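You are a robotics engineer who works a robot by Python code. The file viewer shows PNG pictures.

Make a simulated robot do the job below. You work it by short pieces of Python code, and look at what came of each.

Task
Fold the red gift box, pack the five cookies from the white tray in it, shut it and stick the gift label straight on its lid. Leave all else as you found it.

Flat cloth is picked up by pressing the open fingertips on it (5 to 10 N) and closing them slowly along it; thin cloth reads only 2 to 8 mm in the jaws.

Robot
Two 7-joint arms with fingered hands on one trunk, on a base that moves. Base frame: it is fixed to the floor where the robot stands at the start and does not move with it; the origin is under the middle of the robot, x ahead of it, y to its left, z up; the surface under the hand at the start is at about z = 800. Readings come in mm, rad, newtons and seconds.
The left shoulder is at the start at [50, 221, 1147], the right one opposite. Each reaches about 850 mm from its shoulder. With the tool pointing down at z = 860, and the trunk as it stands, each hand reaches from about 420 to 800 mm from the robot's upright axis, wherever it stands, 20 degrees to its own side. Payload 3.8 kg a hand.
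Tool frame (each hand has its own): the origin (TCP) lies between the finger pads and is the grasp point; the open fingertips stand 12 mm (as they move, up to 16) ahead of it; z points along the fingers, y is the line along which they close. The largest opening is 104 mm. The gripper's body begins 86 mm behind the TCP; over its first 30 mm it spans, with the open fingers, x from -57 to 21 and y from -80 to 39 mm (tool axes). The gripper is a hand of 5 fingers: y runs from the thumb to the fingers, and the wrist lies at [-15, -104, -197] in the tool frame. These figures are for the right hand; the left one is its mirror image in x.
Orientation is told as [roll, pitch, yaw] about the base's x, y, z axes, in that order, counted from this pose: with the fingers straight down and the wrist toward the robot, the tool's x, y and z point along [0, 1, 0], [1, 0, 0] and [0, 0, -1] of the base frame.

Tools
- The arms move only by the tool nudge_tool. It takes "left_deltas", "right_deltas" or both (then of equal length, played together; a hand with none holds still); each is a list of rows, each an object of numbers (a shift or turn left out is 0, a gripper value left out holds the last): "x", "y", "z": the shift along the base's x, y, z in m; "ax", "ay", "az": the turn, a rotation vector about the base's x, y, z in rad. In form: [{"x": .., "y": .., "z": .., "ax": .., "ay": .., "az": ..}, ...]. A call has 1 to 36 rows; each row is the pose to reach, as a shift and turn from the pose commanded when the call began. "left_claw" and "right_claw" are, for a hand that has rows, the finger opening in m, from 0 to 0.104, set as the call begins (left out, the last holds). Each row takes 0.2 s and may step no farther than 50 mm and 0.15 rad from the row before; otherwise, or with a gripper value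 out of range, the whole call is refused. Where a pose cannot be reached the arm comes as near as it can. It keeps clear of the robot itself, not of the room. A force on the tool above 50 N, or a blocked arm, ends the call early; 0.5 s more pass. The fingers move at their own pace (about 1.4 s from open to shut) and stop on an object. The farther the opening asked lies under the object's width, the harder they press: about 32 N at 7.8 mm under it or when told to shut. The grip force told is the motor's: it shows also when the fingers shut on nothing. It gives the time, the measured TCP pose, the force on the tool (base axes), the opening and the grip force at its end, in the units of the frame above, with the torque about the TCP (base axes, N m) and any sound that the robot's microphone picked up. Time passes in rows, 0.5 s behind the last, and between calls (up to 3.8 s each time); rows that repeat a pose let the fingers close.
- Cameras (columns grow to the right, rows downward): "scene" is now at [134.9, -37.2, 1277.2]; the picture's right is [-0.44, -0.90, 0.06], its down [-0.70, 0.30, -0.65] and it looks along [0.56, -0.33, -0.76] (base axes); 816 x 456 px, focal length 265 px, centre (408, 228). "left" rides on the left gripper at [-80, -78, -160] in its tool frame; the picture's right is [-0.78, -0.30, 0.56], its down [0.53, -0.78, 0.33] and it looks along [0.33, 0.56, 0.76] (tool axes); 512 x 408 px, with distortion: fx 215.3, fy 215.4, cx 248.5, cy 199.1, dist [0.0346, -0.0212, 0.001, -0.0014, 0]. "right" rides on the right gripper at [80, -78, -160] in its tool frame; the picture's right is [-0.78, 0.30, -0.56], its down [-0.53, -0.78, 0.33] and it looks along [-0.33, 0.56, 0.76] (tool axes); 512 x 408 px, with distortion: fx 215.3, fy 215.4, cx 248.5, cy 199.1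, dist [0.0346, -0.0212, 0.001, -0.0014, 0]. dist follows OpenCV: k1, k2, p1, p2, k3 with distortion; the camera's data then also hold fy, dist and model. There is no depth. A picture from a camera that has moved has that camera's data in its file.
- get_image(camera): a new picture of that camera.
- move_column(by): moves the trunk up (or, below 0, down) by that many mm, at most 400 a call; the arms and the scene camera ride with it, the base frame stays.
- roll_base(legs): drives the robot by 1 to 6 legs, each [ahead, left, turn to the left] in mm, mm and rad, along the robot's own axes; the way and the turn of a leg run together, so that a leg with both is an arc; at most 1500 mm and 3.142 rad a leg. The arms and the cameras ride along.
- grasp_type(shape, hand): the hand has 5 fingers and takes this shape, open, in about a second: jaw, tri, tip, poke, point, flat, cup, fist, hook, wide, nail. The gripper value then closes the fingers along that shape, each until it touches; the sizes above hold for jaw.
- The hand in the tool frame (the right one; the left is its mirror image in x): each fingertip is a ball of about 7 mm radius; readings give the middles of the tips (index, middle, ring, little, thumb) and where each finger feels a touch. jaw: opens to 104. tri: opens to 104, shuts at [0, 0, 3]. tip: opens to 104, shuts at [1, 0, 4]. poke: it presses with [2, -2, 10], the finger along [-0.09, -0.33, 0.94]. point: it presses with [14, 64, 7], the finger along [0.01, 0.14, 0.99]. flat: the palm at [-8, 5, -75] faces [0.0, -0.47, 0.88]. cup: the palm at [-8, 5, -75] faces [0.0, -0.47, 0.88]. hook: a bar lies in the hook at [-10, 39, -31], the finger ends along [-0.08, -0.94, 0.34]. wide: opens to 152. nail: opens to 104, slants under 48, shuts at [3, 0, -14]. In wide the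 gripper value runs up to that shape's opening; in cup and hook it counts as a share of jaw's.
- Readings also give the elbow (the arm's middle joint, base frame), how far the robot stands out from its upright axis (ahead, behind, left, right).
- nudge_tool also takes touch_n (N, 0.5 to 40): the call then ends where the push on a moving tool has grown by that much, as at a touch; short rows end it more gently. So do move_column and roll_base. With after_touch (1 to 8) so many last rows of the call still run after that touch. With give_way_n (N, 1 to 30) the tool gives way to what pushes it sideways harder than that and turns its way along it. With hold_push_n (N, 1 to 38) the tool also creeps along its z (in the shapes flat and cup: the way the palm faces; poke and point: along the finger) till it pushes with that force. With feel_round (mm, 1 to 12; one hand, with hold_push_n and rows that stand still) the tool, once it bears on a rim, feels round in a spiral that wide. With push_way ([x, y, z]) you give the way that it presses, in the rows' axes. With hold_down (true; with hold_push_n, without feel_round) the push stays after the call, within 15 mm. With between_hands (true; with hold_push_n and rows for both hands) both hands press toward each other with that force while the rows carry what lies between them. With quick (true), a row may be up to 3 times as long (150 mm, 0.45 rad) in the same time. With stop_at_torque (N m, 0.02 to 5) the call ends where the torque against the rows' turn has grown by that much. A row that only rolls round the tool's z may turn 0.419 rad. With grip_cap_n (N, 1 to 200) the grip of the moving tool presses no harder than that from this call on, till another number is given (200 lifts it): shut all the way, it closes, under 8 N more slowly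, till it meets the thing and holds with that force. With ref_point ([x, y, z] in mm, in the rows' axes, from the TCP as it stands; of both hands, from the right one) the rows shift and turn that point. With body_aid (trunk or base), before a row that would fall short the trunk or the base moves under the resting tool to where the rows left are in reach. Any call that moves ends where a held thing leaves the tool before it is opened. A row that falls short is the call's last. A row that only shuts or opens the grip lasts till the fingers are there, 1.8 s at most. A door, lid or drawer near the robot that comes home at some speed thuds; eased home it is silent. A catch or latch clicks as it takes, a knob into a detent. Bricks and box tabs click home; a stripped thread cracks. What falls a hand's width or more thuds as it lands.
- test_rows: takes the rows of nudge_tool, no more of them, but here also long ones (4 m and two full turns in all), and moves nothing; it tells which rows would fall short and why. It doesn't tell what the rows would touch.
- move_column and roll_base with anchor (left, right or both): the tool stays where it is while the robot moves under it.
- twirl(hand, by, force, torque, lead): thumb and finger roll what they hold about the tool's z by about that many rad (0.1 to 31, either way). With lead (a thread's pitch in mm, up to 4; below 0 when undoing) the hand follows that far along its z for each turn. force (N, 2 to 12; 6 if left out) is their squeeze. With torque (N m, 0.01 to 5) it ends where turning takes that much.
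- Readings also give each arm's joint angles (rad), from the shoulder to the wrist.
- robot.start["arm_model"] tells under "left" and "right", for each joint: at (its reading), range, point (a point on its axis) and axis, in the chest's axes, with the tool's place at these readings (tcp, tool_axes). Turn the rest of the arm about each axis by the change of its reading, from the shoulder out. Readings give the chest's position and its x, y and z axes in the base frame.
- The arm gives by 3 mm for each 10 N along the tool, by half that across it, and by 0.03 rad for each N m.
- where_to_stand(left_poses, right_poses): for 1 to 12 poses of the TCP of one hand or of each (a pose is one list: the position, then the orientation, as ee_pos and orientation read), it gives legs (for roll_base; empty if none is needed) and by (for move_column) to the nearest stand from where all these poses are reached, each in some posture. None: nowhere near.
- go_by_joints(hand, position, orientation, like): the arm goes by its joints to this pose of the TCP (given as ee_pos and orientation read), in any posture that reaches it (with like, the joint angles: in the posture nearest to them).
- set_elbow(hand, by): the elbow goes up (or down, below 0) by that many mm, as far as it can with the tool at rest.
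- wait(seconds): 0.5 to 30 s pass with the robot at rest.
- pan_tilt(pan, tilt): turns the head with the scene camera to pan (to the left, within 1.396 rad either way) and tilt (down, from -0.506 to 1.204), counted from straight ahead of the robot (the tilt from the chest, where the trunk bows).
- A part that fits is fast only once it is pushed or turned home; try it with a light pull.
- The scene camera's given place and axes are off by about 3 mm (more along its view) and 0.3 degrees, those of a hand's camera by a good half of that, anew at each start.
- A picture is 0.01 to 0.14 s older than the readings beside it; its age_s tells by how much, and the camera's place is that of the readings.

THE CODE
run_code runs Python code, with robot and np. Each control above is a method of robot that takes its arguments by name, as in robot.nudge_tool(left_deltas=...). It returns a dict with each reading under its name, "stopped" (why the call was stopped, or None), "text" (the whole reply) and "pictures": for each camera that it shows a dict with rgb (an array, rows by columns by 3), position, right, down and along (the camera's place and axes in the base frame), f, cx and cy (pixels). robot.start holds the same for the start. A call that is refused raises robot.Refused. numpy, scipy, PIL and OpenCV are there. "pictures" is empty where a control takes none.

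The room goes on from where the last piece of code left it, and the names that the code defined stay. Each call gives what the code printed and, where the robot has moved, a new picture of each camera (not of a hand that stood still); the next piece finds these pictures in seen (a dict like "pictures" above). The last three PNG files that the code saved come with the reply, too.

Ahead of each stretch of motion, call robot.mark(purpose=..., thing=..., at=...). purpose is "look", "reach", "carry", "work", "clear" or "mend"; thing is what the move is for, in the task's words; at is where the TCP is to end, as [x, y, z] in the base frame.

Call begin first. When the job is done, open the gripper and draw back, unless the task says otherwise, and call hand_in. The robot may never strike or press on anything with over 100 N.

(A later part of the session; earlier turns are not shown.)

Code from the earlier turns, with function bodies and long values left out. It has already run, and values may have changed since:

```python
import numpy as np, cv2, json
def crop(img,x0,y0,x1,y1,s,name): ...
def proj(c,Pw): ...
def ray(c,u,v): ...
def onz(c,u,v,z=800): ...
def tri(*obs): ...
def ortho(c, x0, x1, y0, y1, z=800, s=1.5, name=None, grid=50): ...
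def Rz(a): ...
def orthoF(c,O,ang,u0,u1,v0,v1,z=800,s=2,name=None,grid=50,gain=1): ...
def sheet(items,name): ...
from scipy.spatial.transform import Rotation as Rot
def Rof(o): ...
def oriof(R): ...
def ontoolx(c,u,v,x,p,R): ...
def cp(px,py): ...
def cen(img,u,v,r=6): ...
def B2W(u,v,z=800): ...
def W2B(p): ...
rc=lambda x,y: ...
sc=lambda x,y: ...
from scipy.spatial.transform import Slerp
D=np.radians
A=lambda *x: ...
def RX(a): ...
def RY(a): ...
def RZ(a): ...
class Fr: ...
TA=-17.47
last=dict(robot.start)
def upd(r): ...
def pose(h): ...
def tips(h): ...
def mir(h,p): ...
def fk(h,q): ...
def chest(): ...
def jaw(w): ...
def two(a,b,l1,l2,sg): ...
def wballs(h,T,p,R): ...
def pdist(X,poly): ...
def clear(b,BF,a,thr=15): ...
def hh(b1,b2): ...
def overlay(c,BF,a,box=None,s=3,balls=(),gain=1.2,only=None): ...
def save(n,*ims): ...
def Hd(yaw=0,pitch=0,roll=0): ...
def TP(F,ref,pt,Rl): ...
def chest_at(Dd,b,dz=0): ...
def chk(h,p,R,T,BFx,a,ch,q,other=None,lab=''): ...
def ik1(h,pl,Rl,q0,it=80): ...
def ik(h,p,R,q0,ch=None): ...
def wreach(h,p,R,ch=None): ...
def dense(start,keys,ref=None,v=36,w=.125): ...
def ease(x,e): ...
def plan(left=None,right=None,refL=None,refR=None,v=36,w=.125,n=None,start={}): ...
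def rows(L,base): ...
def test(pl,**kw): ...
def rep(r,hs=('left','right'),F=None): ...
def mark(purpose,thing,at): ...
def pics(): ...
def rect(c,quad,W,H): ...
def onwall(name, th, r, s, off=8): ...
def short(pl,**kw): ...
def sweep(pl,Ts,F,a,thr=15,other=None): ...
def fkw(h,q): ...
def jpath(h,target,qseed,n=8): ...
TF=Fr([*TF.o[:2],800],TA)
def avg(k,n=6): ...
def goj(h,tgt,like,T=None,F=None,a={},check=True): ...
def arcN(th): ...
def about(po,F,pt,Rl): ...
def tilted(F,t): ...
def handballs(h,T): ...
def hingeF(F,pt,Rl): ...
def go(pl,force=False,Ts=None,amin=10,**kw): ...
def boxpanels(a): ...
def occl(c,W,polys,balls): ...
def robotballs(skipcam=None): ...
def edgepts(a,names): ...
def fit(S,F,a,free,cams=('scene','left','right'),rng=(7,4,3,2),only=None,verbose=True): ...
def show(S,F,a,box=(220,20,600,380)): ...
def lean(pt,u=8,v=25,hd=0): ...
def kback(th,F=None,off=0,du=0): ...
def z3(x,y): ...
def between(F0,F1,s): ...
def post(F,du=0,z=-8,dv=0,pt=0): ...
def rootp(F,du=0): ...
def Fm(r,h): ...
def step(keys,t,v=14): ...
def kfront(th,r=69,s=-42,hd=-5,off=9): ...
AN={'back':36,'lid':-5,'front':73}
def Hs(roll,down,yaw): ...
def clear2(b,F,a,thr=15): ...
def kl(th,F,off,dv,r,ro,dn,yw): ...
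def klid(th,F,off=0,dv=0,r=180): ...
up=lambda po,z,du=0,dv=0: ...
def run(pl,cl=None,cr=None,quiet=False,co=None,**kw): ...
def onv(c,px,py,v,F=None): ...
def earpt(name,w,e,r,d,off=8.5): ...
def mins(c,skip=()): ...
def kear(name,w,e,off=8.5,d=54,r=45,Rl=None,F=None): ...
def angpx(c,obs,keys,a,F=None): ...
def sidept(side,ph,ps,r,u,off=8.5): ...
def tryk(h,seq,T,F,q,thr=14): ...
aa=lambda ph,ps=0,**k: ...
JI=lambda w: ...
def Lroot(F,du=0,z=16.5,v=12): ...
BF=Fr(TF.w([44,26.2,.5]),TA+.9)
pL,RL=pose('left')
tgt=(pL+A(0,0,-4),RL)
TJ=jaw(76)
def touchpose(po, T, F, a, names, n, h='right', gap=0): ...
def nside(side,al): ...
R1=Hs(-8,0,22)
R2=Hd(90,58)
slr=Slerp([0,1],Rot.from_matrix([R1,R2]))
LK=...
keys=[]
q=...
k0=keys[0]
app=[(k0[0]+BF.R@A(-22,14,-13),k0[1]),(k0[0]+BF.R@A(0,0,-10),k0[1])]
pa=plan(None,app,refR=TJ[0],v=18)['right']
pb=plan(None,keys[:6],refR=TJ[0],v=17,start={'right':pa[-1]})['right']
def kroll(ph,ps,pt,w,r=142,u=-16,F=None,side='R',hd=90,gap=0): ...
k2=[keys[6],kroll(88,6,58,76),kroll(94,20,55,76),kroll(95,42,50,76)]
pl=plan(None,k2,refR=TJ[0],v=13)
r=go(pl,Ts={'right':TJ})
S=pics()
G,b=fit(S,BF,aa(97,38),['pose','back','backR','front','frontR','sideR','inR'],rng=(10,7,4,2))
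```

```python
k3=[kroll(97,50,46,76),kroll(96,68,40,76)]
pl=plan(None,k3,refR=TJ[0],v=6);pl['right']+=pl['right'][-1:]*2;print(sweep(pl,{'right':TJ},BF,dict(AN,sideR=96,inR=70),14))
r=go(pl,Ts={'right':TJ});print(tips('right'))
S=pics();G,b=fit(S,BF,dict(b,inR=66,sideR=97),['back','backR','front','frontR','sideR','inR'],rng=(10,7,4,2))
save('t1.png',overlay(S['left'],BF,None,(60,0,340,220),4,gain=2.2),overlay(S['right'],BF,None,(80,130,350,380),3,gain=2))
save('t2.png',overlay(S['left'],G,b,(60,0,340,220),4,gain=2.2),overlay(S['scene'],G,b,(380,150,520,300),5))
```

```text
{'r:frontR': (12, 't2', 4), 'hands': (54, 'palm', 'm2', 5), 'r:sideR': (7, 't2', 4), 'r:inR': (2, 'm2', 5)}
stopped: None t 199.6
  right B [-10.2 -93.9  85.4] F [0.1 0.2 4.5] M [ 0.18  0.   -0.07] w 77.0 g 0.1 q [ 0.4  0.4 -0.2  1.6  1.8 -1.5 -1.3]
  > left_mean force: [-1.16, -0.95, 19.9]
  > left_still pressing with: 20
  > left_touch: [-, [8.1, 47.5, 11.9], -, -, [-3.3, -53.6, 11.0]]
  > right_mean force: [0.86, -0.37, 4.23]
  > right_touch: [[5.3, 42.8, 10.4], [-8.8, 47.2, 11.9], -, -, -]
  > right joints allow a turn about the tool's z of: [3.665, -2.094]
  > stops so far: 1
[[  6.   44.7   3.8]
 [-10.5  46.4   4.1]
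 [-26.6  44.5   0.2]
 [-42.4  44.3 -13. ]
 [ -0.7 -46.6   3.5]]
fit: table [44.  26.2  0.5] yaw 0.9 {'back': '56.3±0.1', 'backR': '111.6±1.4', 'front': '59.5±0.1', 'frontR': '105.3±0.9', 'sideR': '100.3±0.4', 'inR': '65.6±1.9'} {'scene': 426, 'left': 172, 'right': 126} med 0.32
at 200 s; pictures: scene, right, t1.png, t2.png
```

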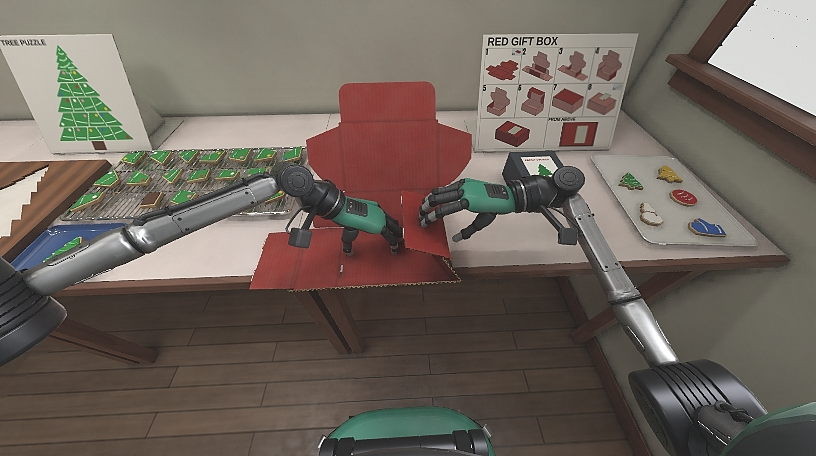

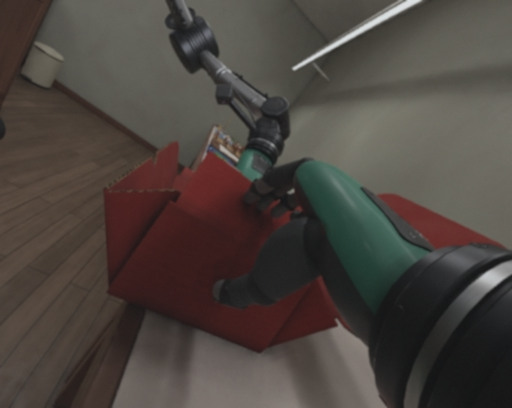

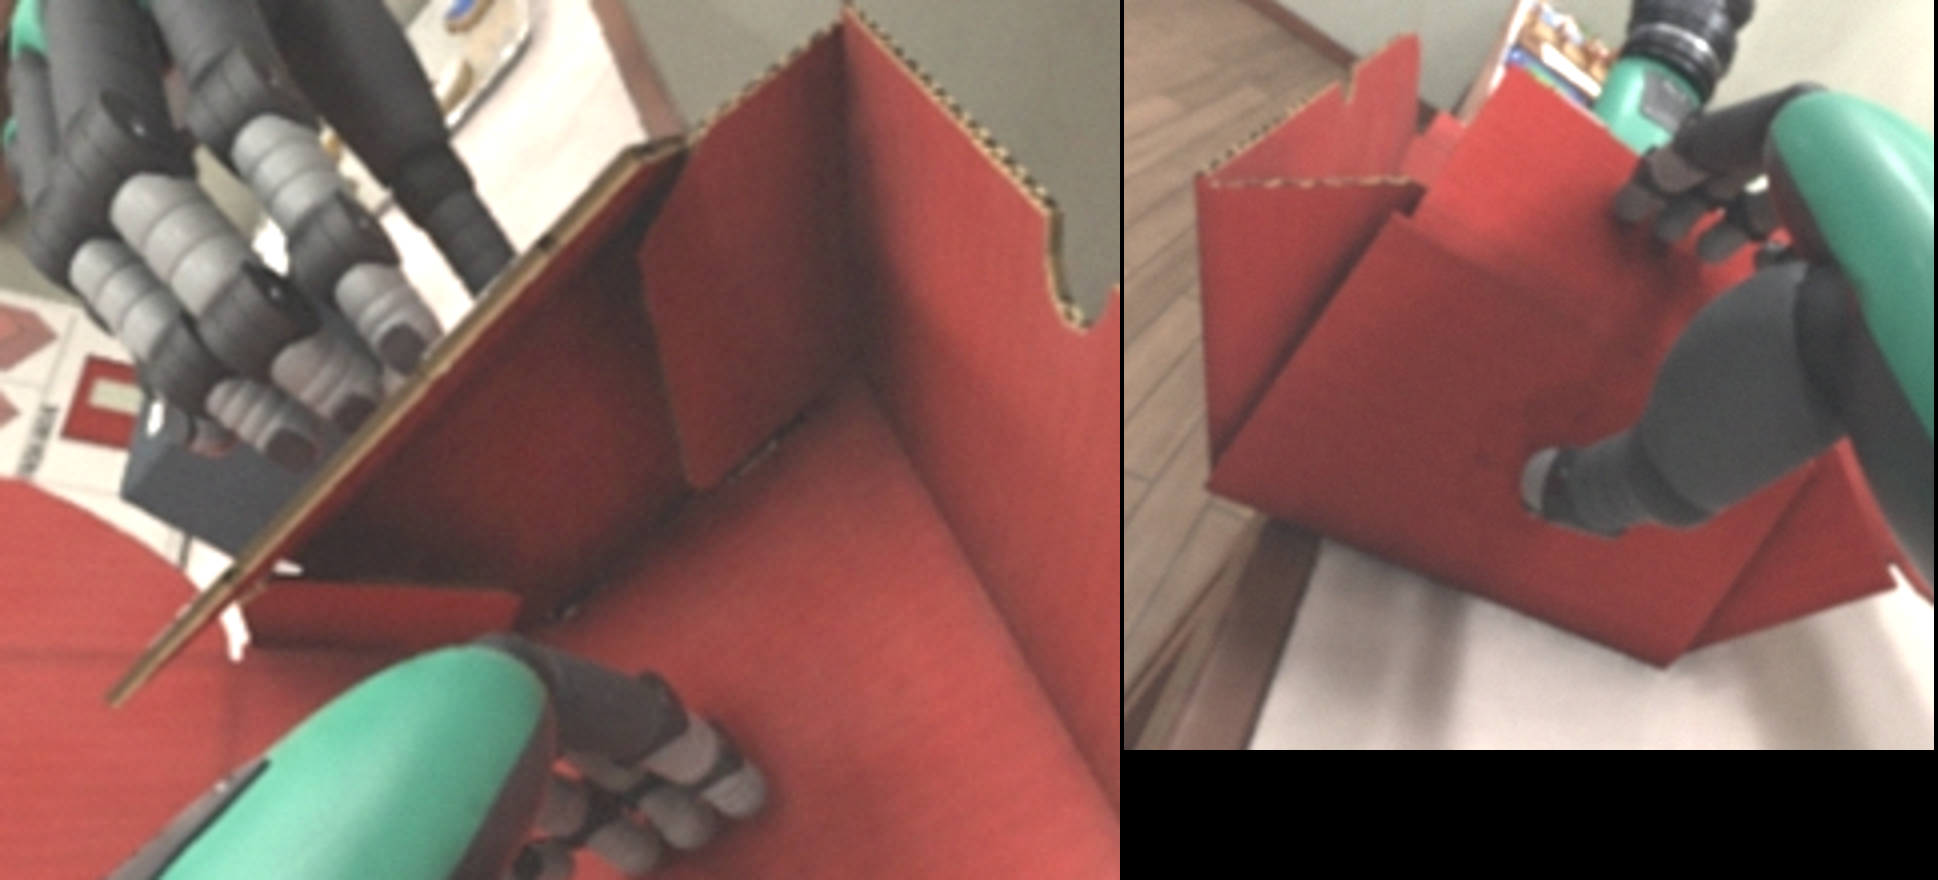

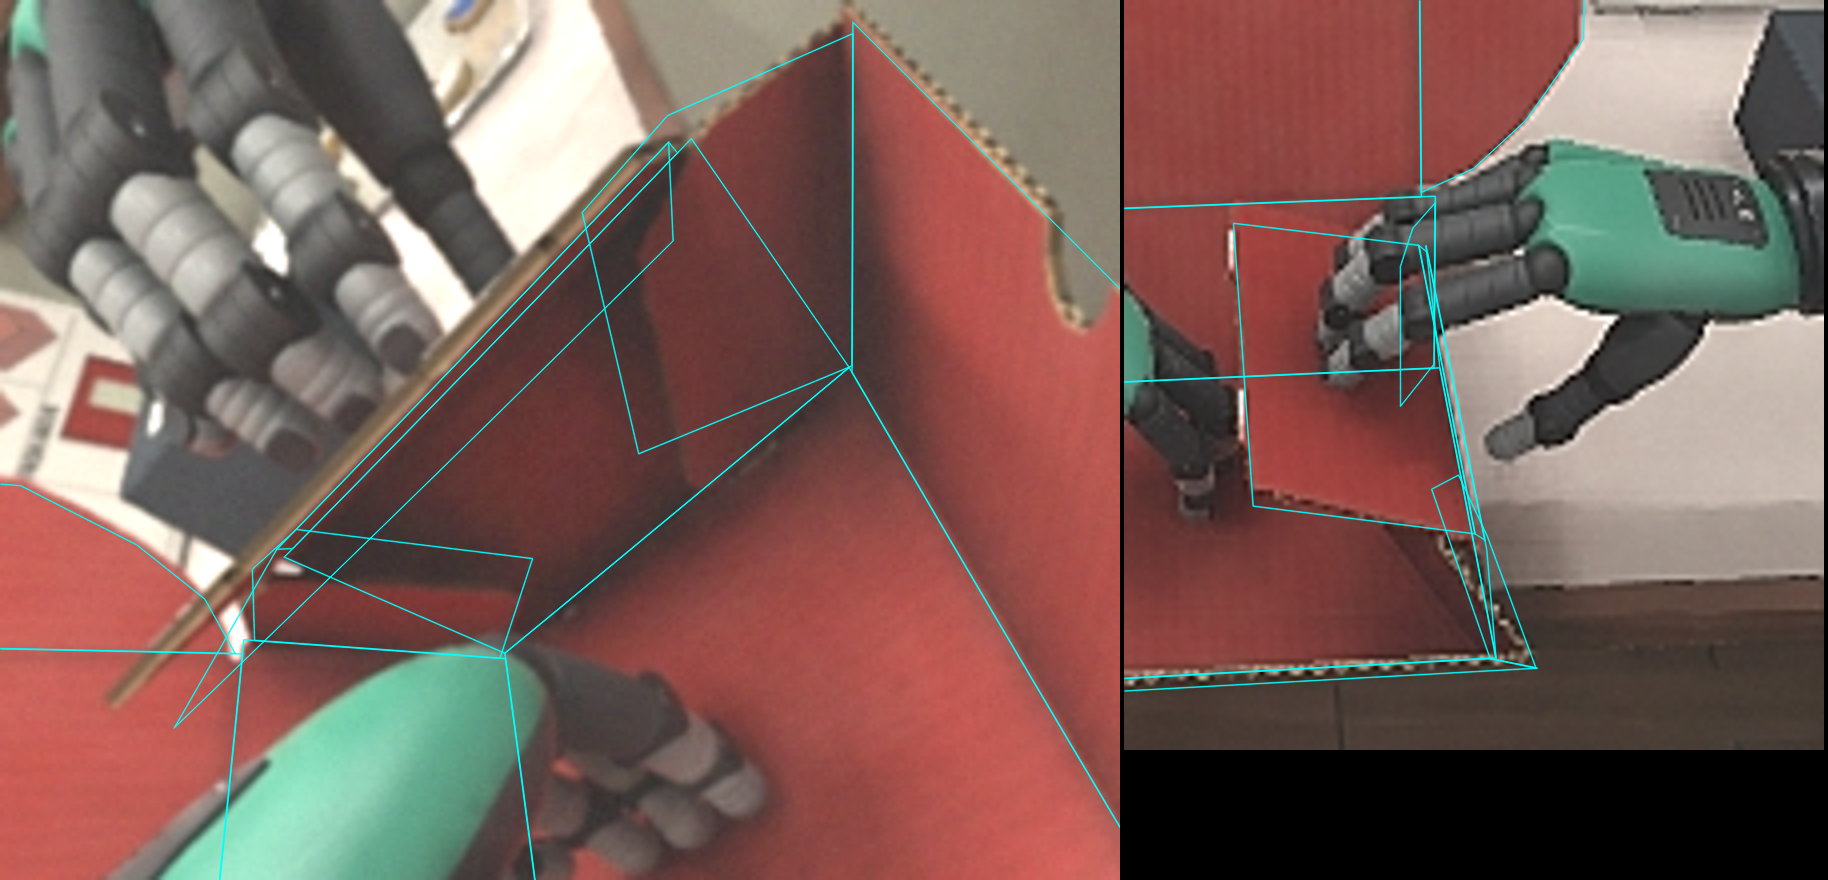

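```python
MV=np.diag([1.,-1,1]);MX=np.diag([-1.,1,1])
def mirp(po,F=None):
    F=F or BF;return F.w(MV@F.l(po[0])),F.R@MV@F.R.T@po[1]@MX
AN=dict(back=55,lid=-4,front=62,backR=124,frontR=120,sideR=97,inR=61,dustR=3)
TL=jaw(80)
def klidL(th,off=0,dv=0,r=186):
    c,s=np.cos(D(th)),np.sin(D(th));o=9+off
    return mirp(TP(BF,TL[0],[77.6+r*c+o*s,-156+dv,1+r*s-o*c],Hs(np.interp(th,[50,90],[-30,-2]),10,np.interp(th,[50,90],[14,4]))))
pL,RL=pose('left');pre=klidL(51,-15,-50)
sl=Slerp([0,1],Rot.from_matrix([RL,pre[1]]))
kL=[(pL+BF.R@A(0,8,35),RL),(BF.w([10,130,105]),sl(.35).as_matrix()),(BF.w([70,205,150]),sl(.8).as_matrix()),pre,klidL(51,14,-44),klidL(51,19,-25),klidL(51,15,-3)]
kL2=[klidL(t,3) for t in(55,63,72,80,87)]
q=np.array(last['left_joint angles'])
q=tryk('left',[(i,po,AN) for i,po in enumerate(kL)],TL,BF,q,16)
q=tryk('left',[(t,po,dict(AN,back=t,lid=0)) for t,po in zip((55,63,72,80,87),kL2)],TL,BF,q,16)
pa=plan(kL,None,refL=mir('left',TL[0]),v=30)['left'];pb=plan(kL2,None,refL=mir('left',TL[0]),v=14,start={'left':pa[-1]})['left']
print(short({'left':pa+pb}),sweep({'left':pa},{'left':TL},BF,AN,14))
```

```text
0 [ 1.2  0.8 -1.3  1.8  1.6 -1.  -0.7] e 0 0.0 mg 0.76 wr 443 elb [-180.  430.  250.] {}
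1 [ 1.1  1.1 -1.1  1.7  2.  -0.9 -0.3] e 0 0.0 mg 0.77 wr 445 elb [-240.  490.  270.] {}
2 [ 1.   1.3 -1.   1.7  2.2 -0.7  0.4] e 0 0.0 mg 0.61 wr 454 elb [-280.  510.  290.] {}
3 [ 1.2  1.1 -1.2  1.6  2.  -0.6  1.1] e 0 0.0 mg 0.87 wr 477 elb [-250.  500.  290.] {'dustL:i2': 16}
4 [ 1.2  1.  -1.2  1.5  2.  -0.6  1. ] e 0 0.0 mg 0.88 wr 500 elb [-230.  480.  280.] {}
5 [ 1.2  1.  -1.2  1.5  1.9 -0.6  1.1] e 0 0.0 mg 0.94 wr 500 elb [-220.  470.  270.] {}
6 [ 1.2  1.  -1.2  1.5  1.8 -0.5  1.2] e 0 0.0 mg 1.0 wr 492 elb [-210.  470.  270.] {'dustL:i2': 16}
55 [ 1.2  1.1 -1.2  1.6  1.8 -0.5  1.2] e 0 0.0 mg 0.88 wr 469 elb [-230.  480.  280.] {'dustL:i1': 4, 'dustL:i2': -1, 'dustL:m1': 13, 'dustL:m2': 5, 'dustL:r2': 6, 'dustL:l2': 5}
63 [ 1.1  1.1 -1.1  1.7  1.9 -0.4  1.1] e 0 0.0 mg 0.78 wr 448 elb [-250.  500.  280.] {'dustL:i1': 5, 'dustL:i2': 0, 'dustL:m1': 14, 'dustL:m2': 5, 'dustL:r2': 6, 'dustL:l2': 4}
72 [ 0.9  1.2 -1.   1.8  2.1 -0.3  0.8] e 0 0.0 mg 0.69 wr 427 elb [-280.  510.  270.] {'dustL:i1': 6, 'dustL:i2': 1, 'dustL:m1': 15, 'dustL:m2': 4, 'dustL:r2': 5, 'dustL:l2': 4}
80 [ 0.7  1.2 -0.8  1.9  2.2 -0.3  0.5] e 0 0.0 mg 0.61 wr 410 elb [-300.  510.  260.] {'dustL:i1': 7, 'dustL:i2': 2, 'dustL:m1': 15, 'dustL:m2': 4, 'dustL:r2': 4, 'dustL:l2': 3}
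87 [ 0.4  1.2 -0.5  2.   2.3 -0.3  0.3] e 0 0.0 mg 0.52 wr 397 elb [-320.  510.  250.] {'dustL:i1': 8, 'dustL:i2': 3, 'dustL:m2': 3, 'dustL:r2': 3, 'dustL:l2': 2}
N=35 every row is in reach {'hands': (47, 'm1', 'm2', 1)}
at 200 s; pictures: scene
```

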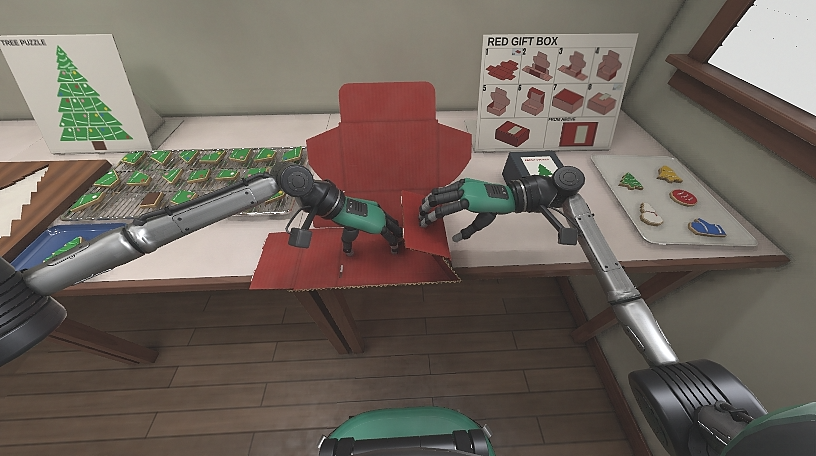

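```python
pl={'left':pa+pb+pb[-1:]}
mark('work','red gift box: hold the back wall upright',pl['left'][-1][0])
r=go(pl,Ts={'left':TL},co={'left':[0,0,-11.6]});print(last['right_ft_force'],last.get('right_touch'))
S=pics();G,b=fit(S,BF,dict(AN,back=85,lid=1,backR=100),['pose','back','lid','backR','front','frontR','sideR','inR'],rng=(10,7,4,2));show(S,G,b,(280,40,560,320))
```

```text
stopped: None t 207.1
  left B [ 49.6 160.  184. ] F [ 1.   0.5 -0.5] M [-0.02  0.02  0.03] w 78.3 g 0.2 q [ 0.4  1.3 -0.6  2.   2.6 -0.3  0.1]
  > left_touch: [[-7.1, 41.7, 4.0], -, -, -, -]
  > right_touch: [[6.3, 42.4, 10.3], [-6.7, 45.4, 12.1], -, -, -]
  > left joints allow a turn about the tool's z of: [2.967, -0.175]
  > stops so far: 1
  off left [-2.2  3.7 -0.2] 0.5
[-0.7, -1.5, 2.5] [[6.3, 42.4, 10.3], [-6.7, 45.4, 12.1], None, None, None]
fit: table [26.2 34.4  0.5] yaw 10.01 {'back': '74.1±0.5', 'lid': '1.0±0.7', 'backR': '120.8±1.8', 'front': '61.5±0.3', 'frontR': '116.1±1.3', 'sideR': '96.6±0.3', 'inR': '63.5±0.7'} {'scene': 524, 'left': 173, 'right': 199} med 0.32
at 207 s; pictures: scene, left, t1.png, t2.png
```

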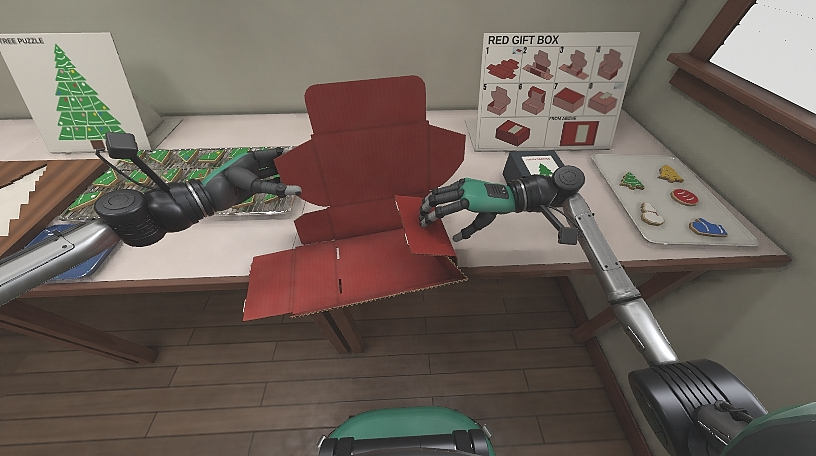

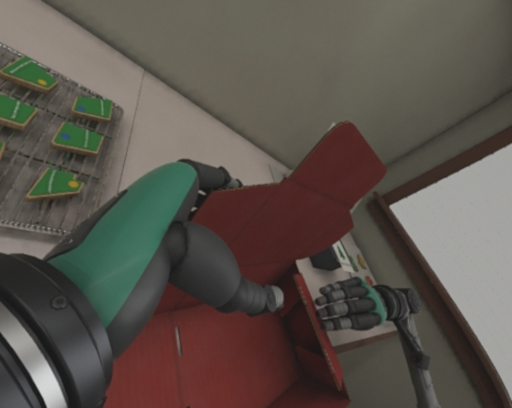

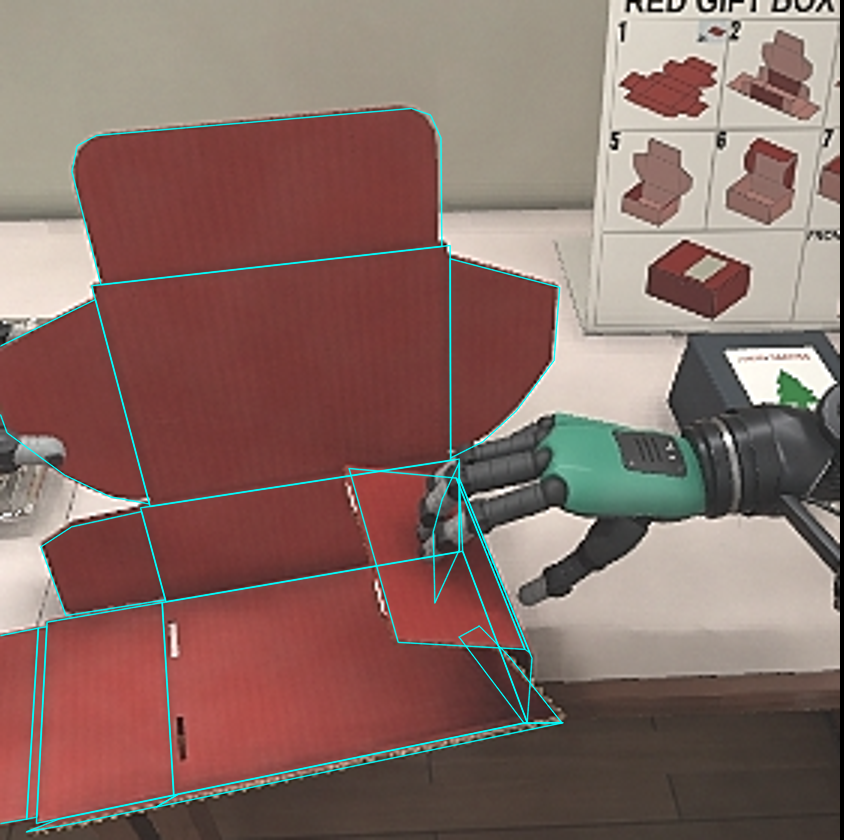

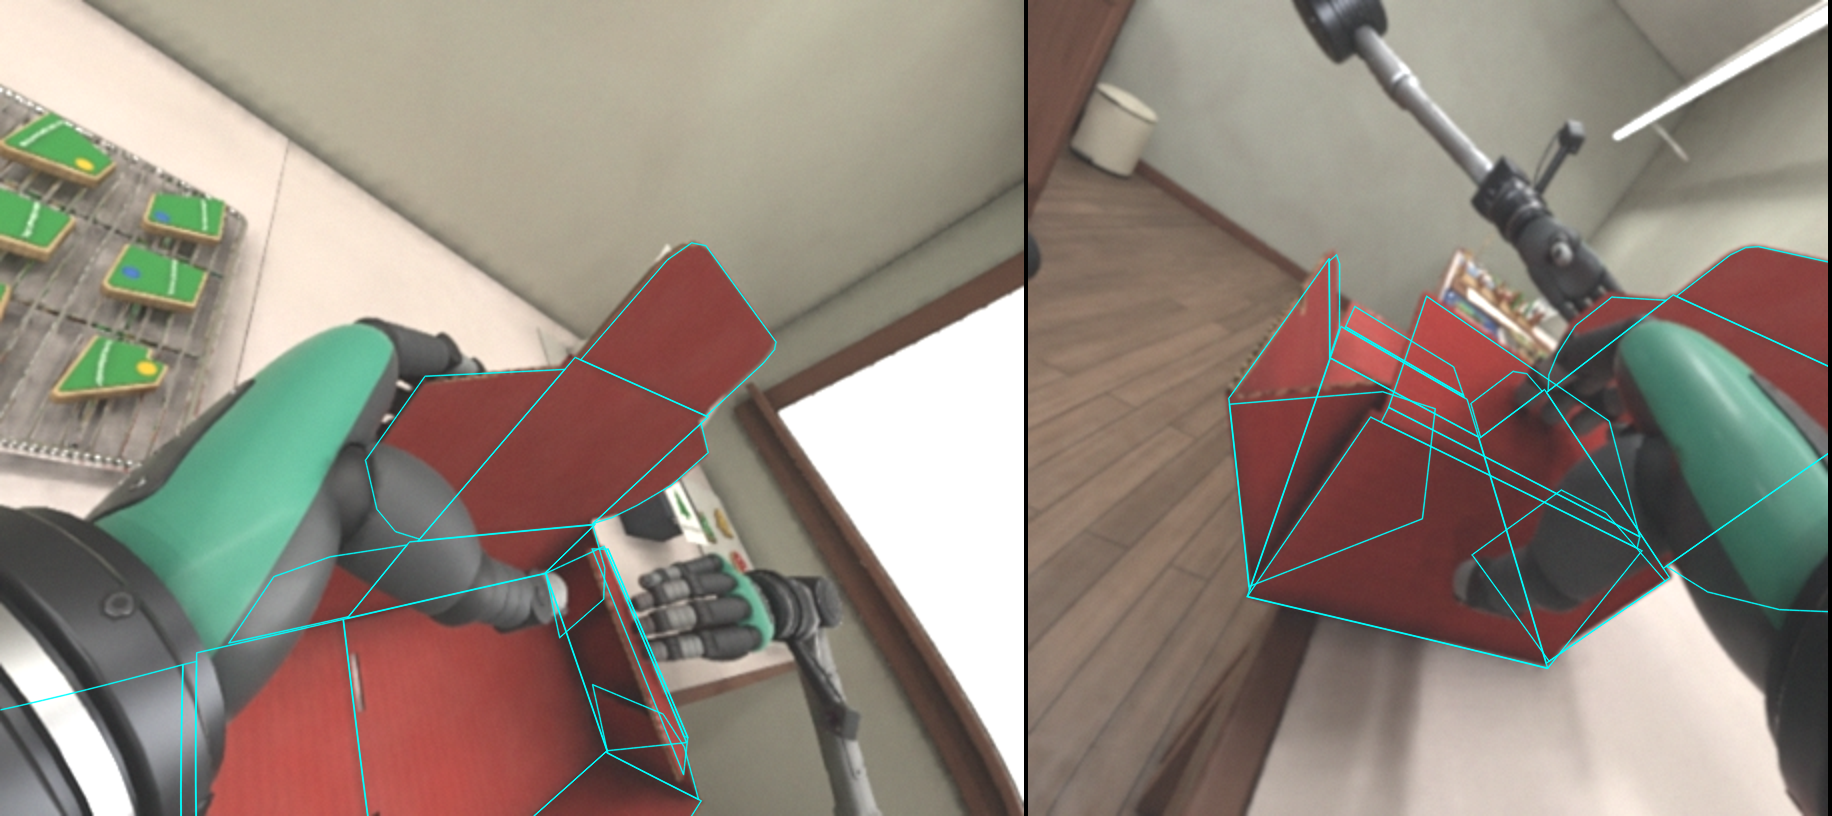

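```python
BF=G;AN=b
Sa={k:avg(k,4) for k in('scene','left','right')}
G,b=fit(Sa,BF,AN,['pose','back','lid','backR','front','frontR','sideR','inR'],rng=(5,3,2))
save('t1.png',overlay(Sa['left'],G,None,(230,220,400,408),5,gain=2.4),overlay(Sa['right'],G,None,(90,150,350,350),4,gain=2.2))
save('t2.png',overlay(Sa['scene'],G,None,(380,170,500,300),7,gain=1.5),overlay(Sa['left'],G,b,(230,220,400,408),5,gain=2.4))
for h in('left','right'):
    p,R=pose(h);print(h,G.l(p+tips(h)@R.T).round(0).tolist())
```

```text
fit: table [26.2 34.5  0.5] yaw 10.09 {'back': '73.3±0.4', 'lid': '1.9±0.6', 'backR': '119.7±1.9', 'front': '61.4±0.3', 'frontR': '117.5±1.1', 'sideR': '96.4±0.3', 'inR': '65.6±0.6'} {'scene': 515, 'left': 225, 'right': 194} med 0.26
left [[137.0, 129.0, 184.0], [137.0, 132.0, 169.0], [137.0, 140.0, 154.0], [137.0, 157.0, 142.0], [42.0, 140.0, 188.0]]
right [[-9.0, -64.0, 109.0], [8.0, -68.0, 111.0], [23.0, -72.0, 112.0], [37.0, -84.0, 121.0], [-13.0, -134.0, 51.0]]
at 207 s; pictures: t1.png, t2.png
```

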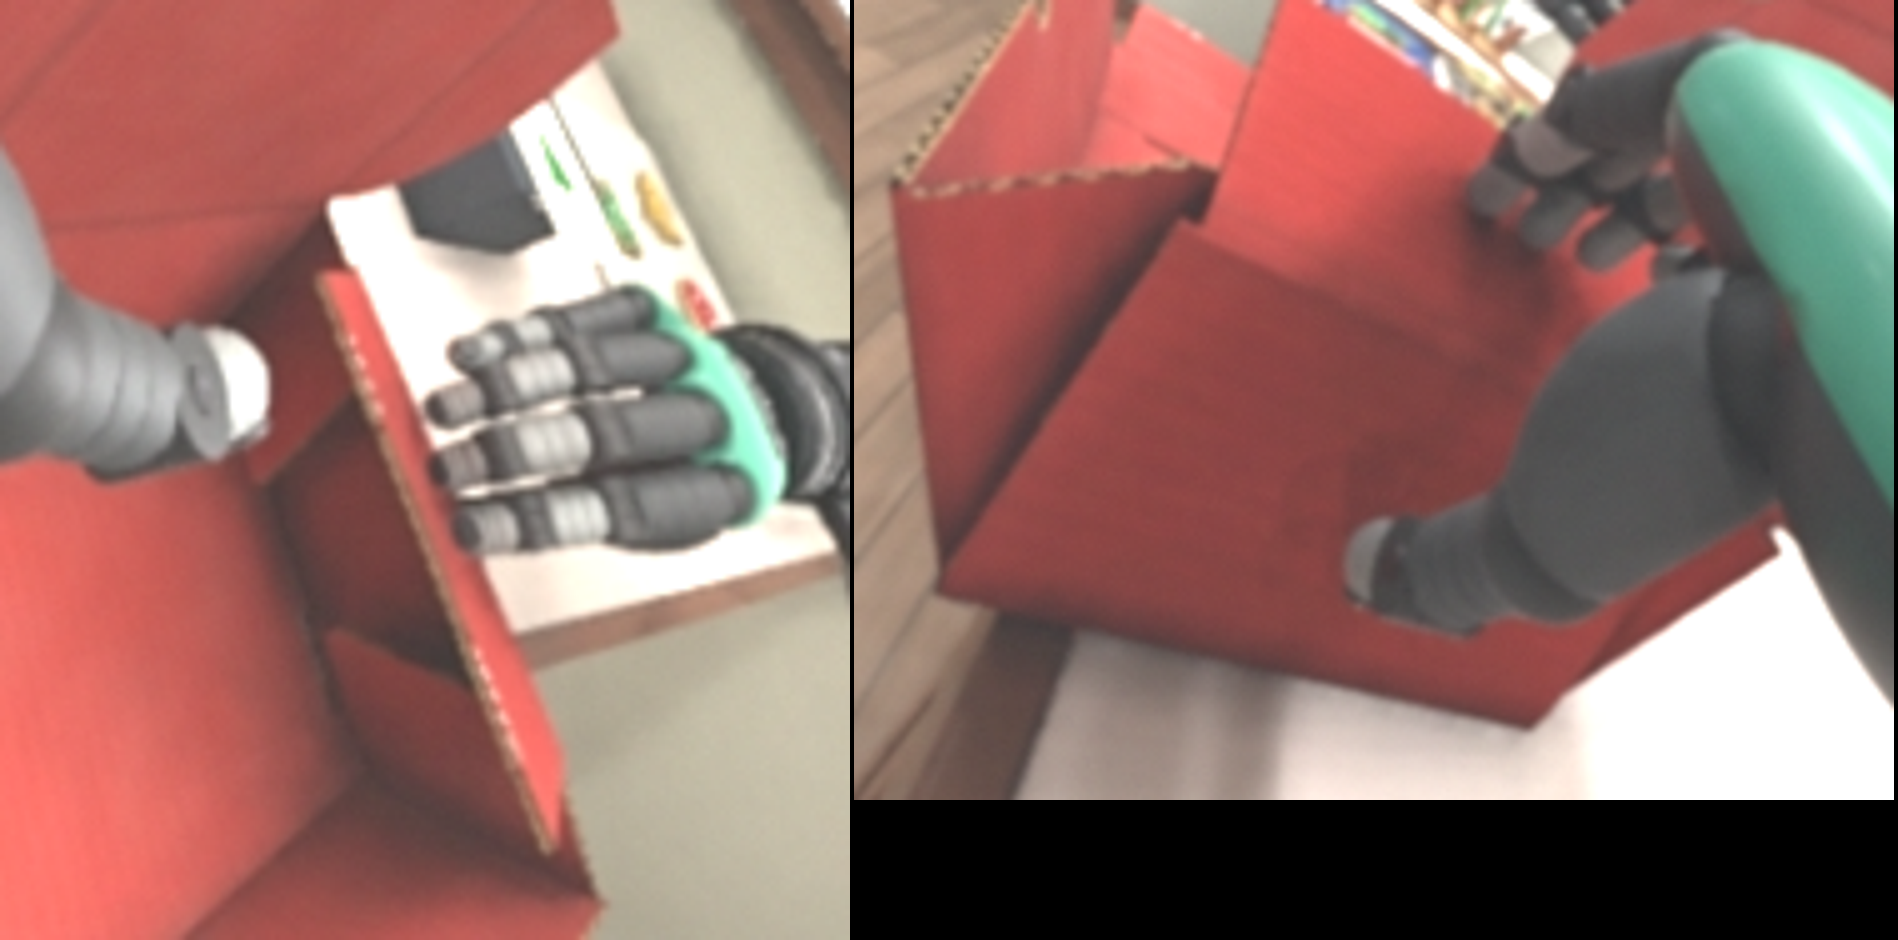

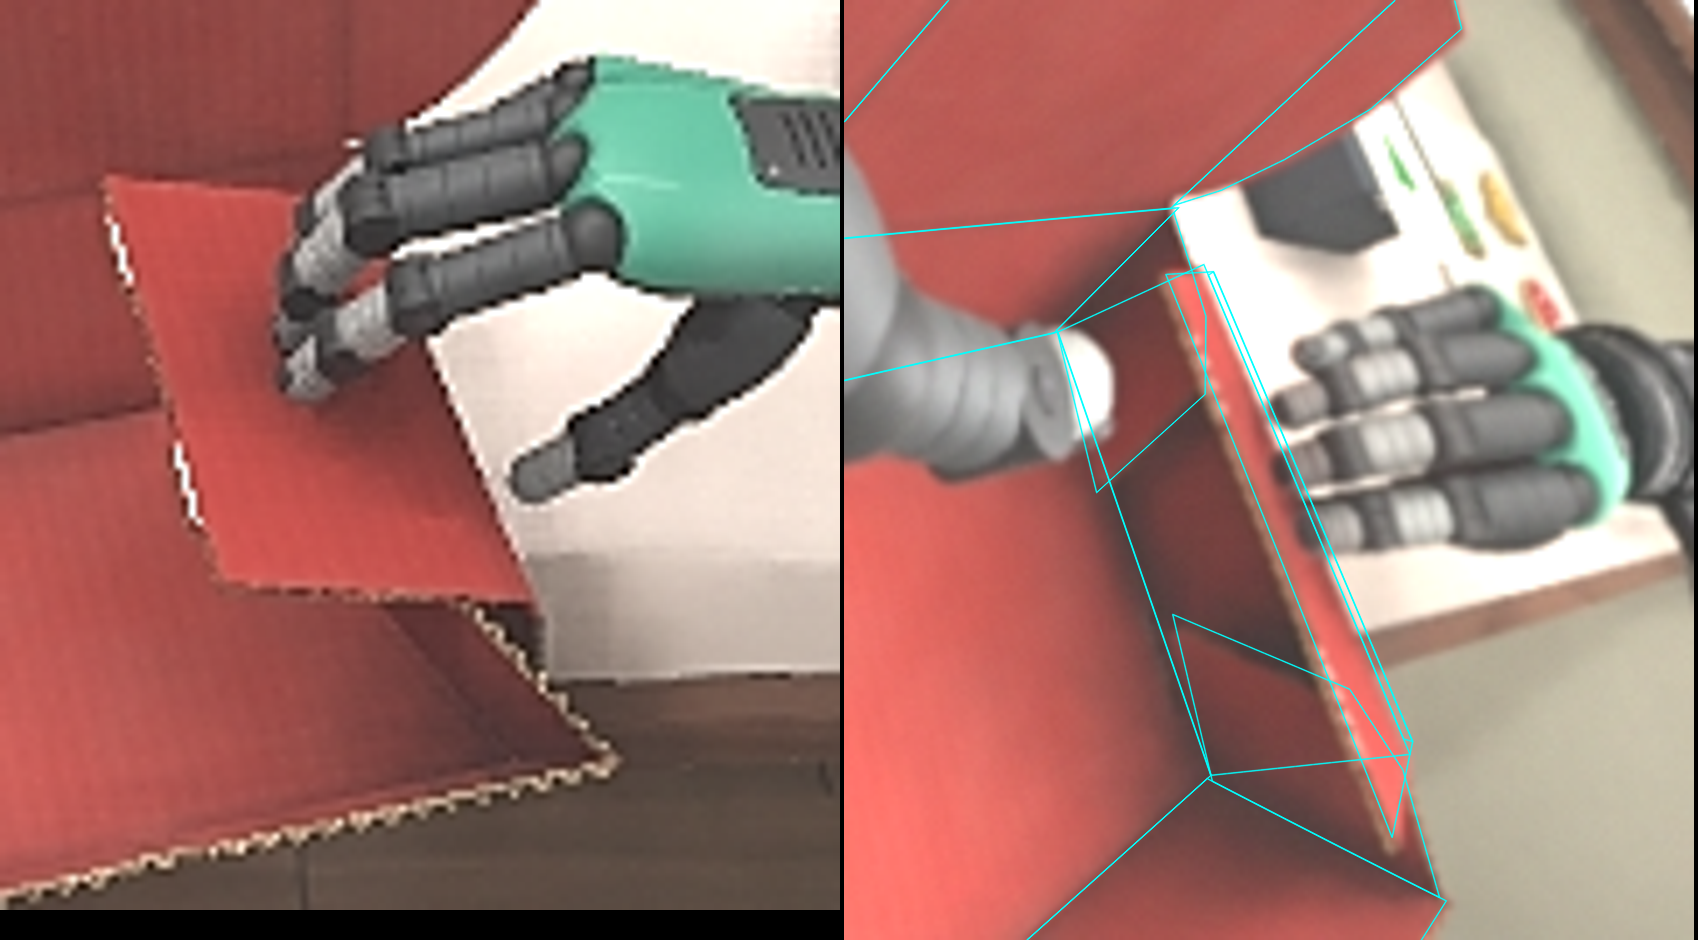

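```python
BF=G;AN=b
pR,RR=pose('right');pL,RL=pose('left')
def arcL(dth): return about((pL,RL),BF,[77.6,0,1],RY(-dth))
pl={'right':[(pR+BF.R@A(0,-x,z),RR) for x,z in((3,.5),(7,1),(11,1),(12,1),(12,1),(12,1),(12,1))],'left':[(arcL(t)[0],RL) for t in(0,0,0,1.5,3.5,5,5)]}
mark('mend','red gift box: let the right side wall stand square',pl['right'][-1][0])
r=run(pl)
S=pics();G,b=fit(S,BF,dict(AN,back=78,backR=100,sideR=90,inR=70,frontR=108),['pose','back','lid','backR','front','frontR','sideR','inR'],rng=(8,5,3,2))
save('t1.png',overlay(S['left'],G,None,(230,220,400,408),5,gain=2.4),overlay(S['right'],G,None,(90,150,350,350),4,gain=2.2))
save('t2.png',overlay(S['scene'],G,b,(230,60,520,330),3,gain=1.3),overlay(S['left'],G,b,(230,220,400,408),5,gain=2.4))
```

```text
stopped: None t 209.0
  right B [  -8.8 -113.2   84.9] F [ 0.1 -0.7  3.3] M [ 0.11 -0.07  0.01] w 75.7 g 0.1 q [ 0.4  0.5 -0.2  1.6  1.8 -1.5 -1.3]
  left B [ 74.5 137.3 185.6] F [ 0.2 -0.4  0.8] M [ 0.    0.   -0.01] w 79.7 g 0.1 q [ 0.3  1.3 -0.4  2.   2.5 -0.3  0.2]
  > left_touch: [[-5.7, 32.6, -47.2], -, -, -, -]
  > right_touch: [[7.5, 43.1, 9.8], [-6.5, 44.9, 11.6], -, -, -]
  > left joints allow a turn about the tool's z of: [3.142, -0.175]
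  > right joints allow a turn about the tool's z of: [3.665, -2.094]
  > stops so far: 1
  off left [-0.1 -1.5  1.2] 0.2
fit: table [23.  34.9  0.5] yaw 11.21 {'back': '77.8±0.4', 'lid': '0.3±0.6', 'backR': '104.7±2.7', 'front': '59.3±0.3', 'frontR': '110.8±0.9', 'sideR': '92.3±0.3', 'inR': '65.3±0.6'} {'scene': 492, 'left': 219, 'right': 206} med 0.34
at 209 s; pictures: scene, right, left, t1.png, t2.png
```

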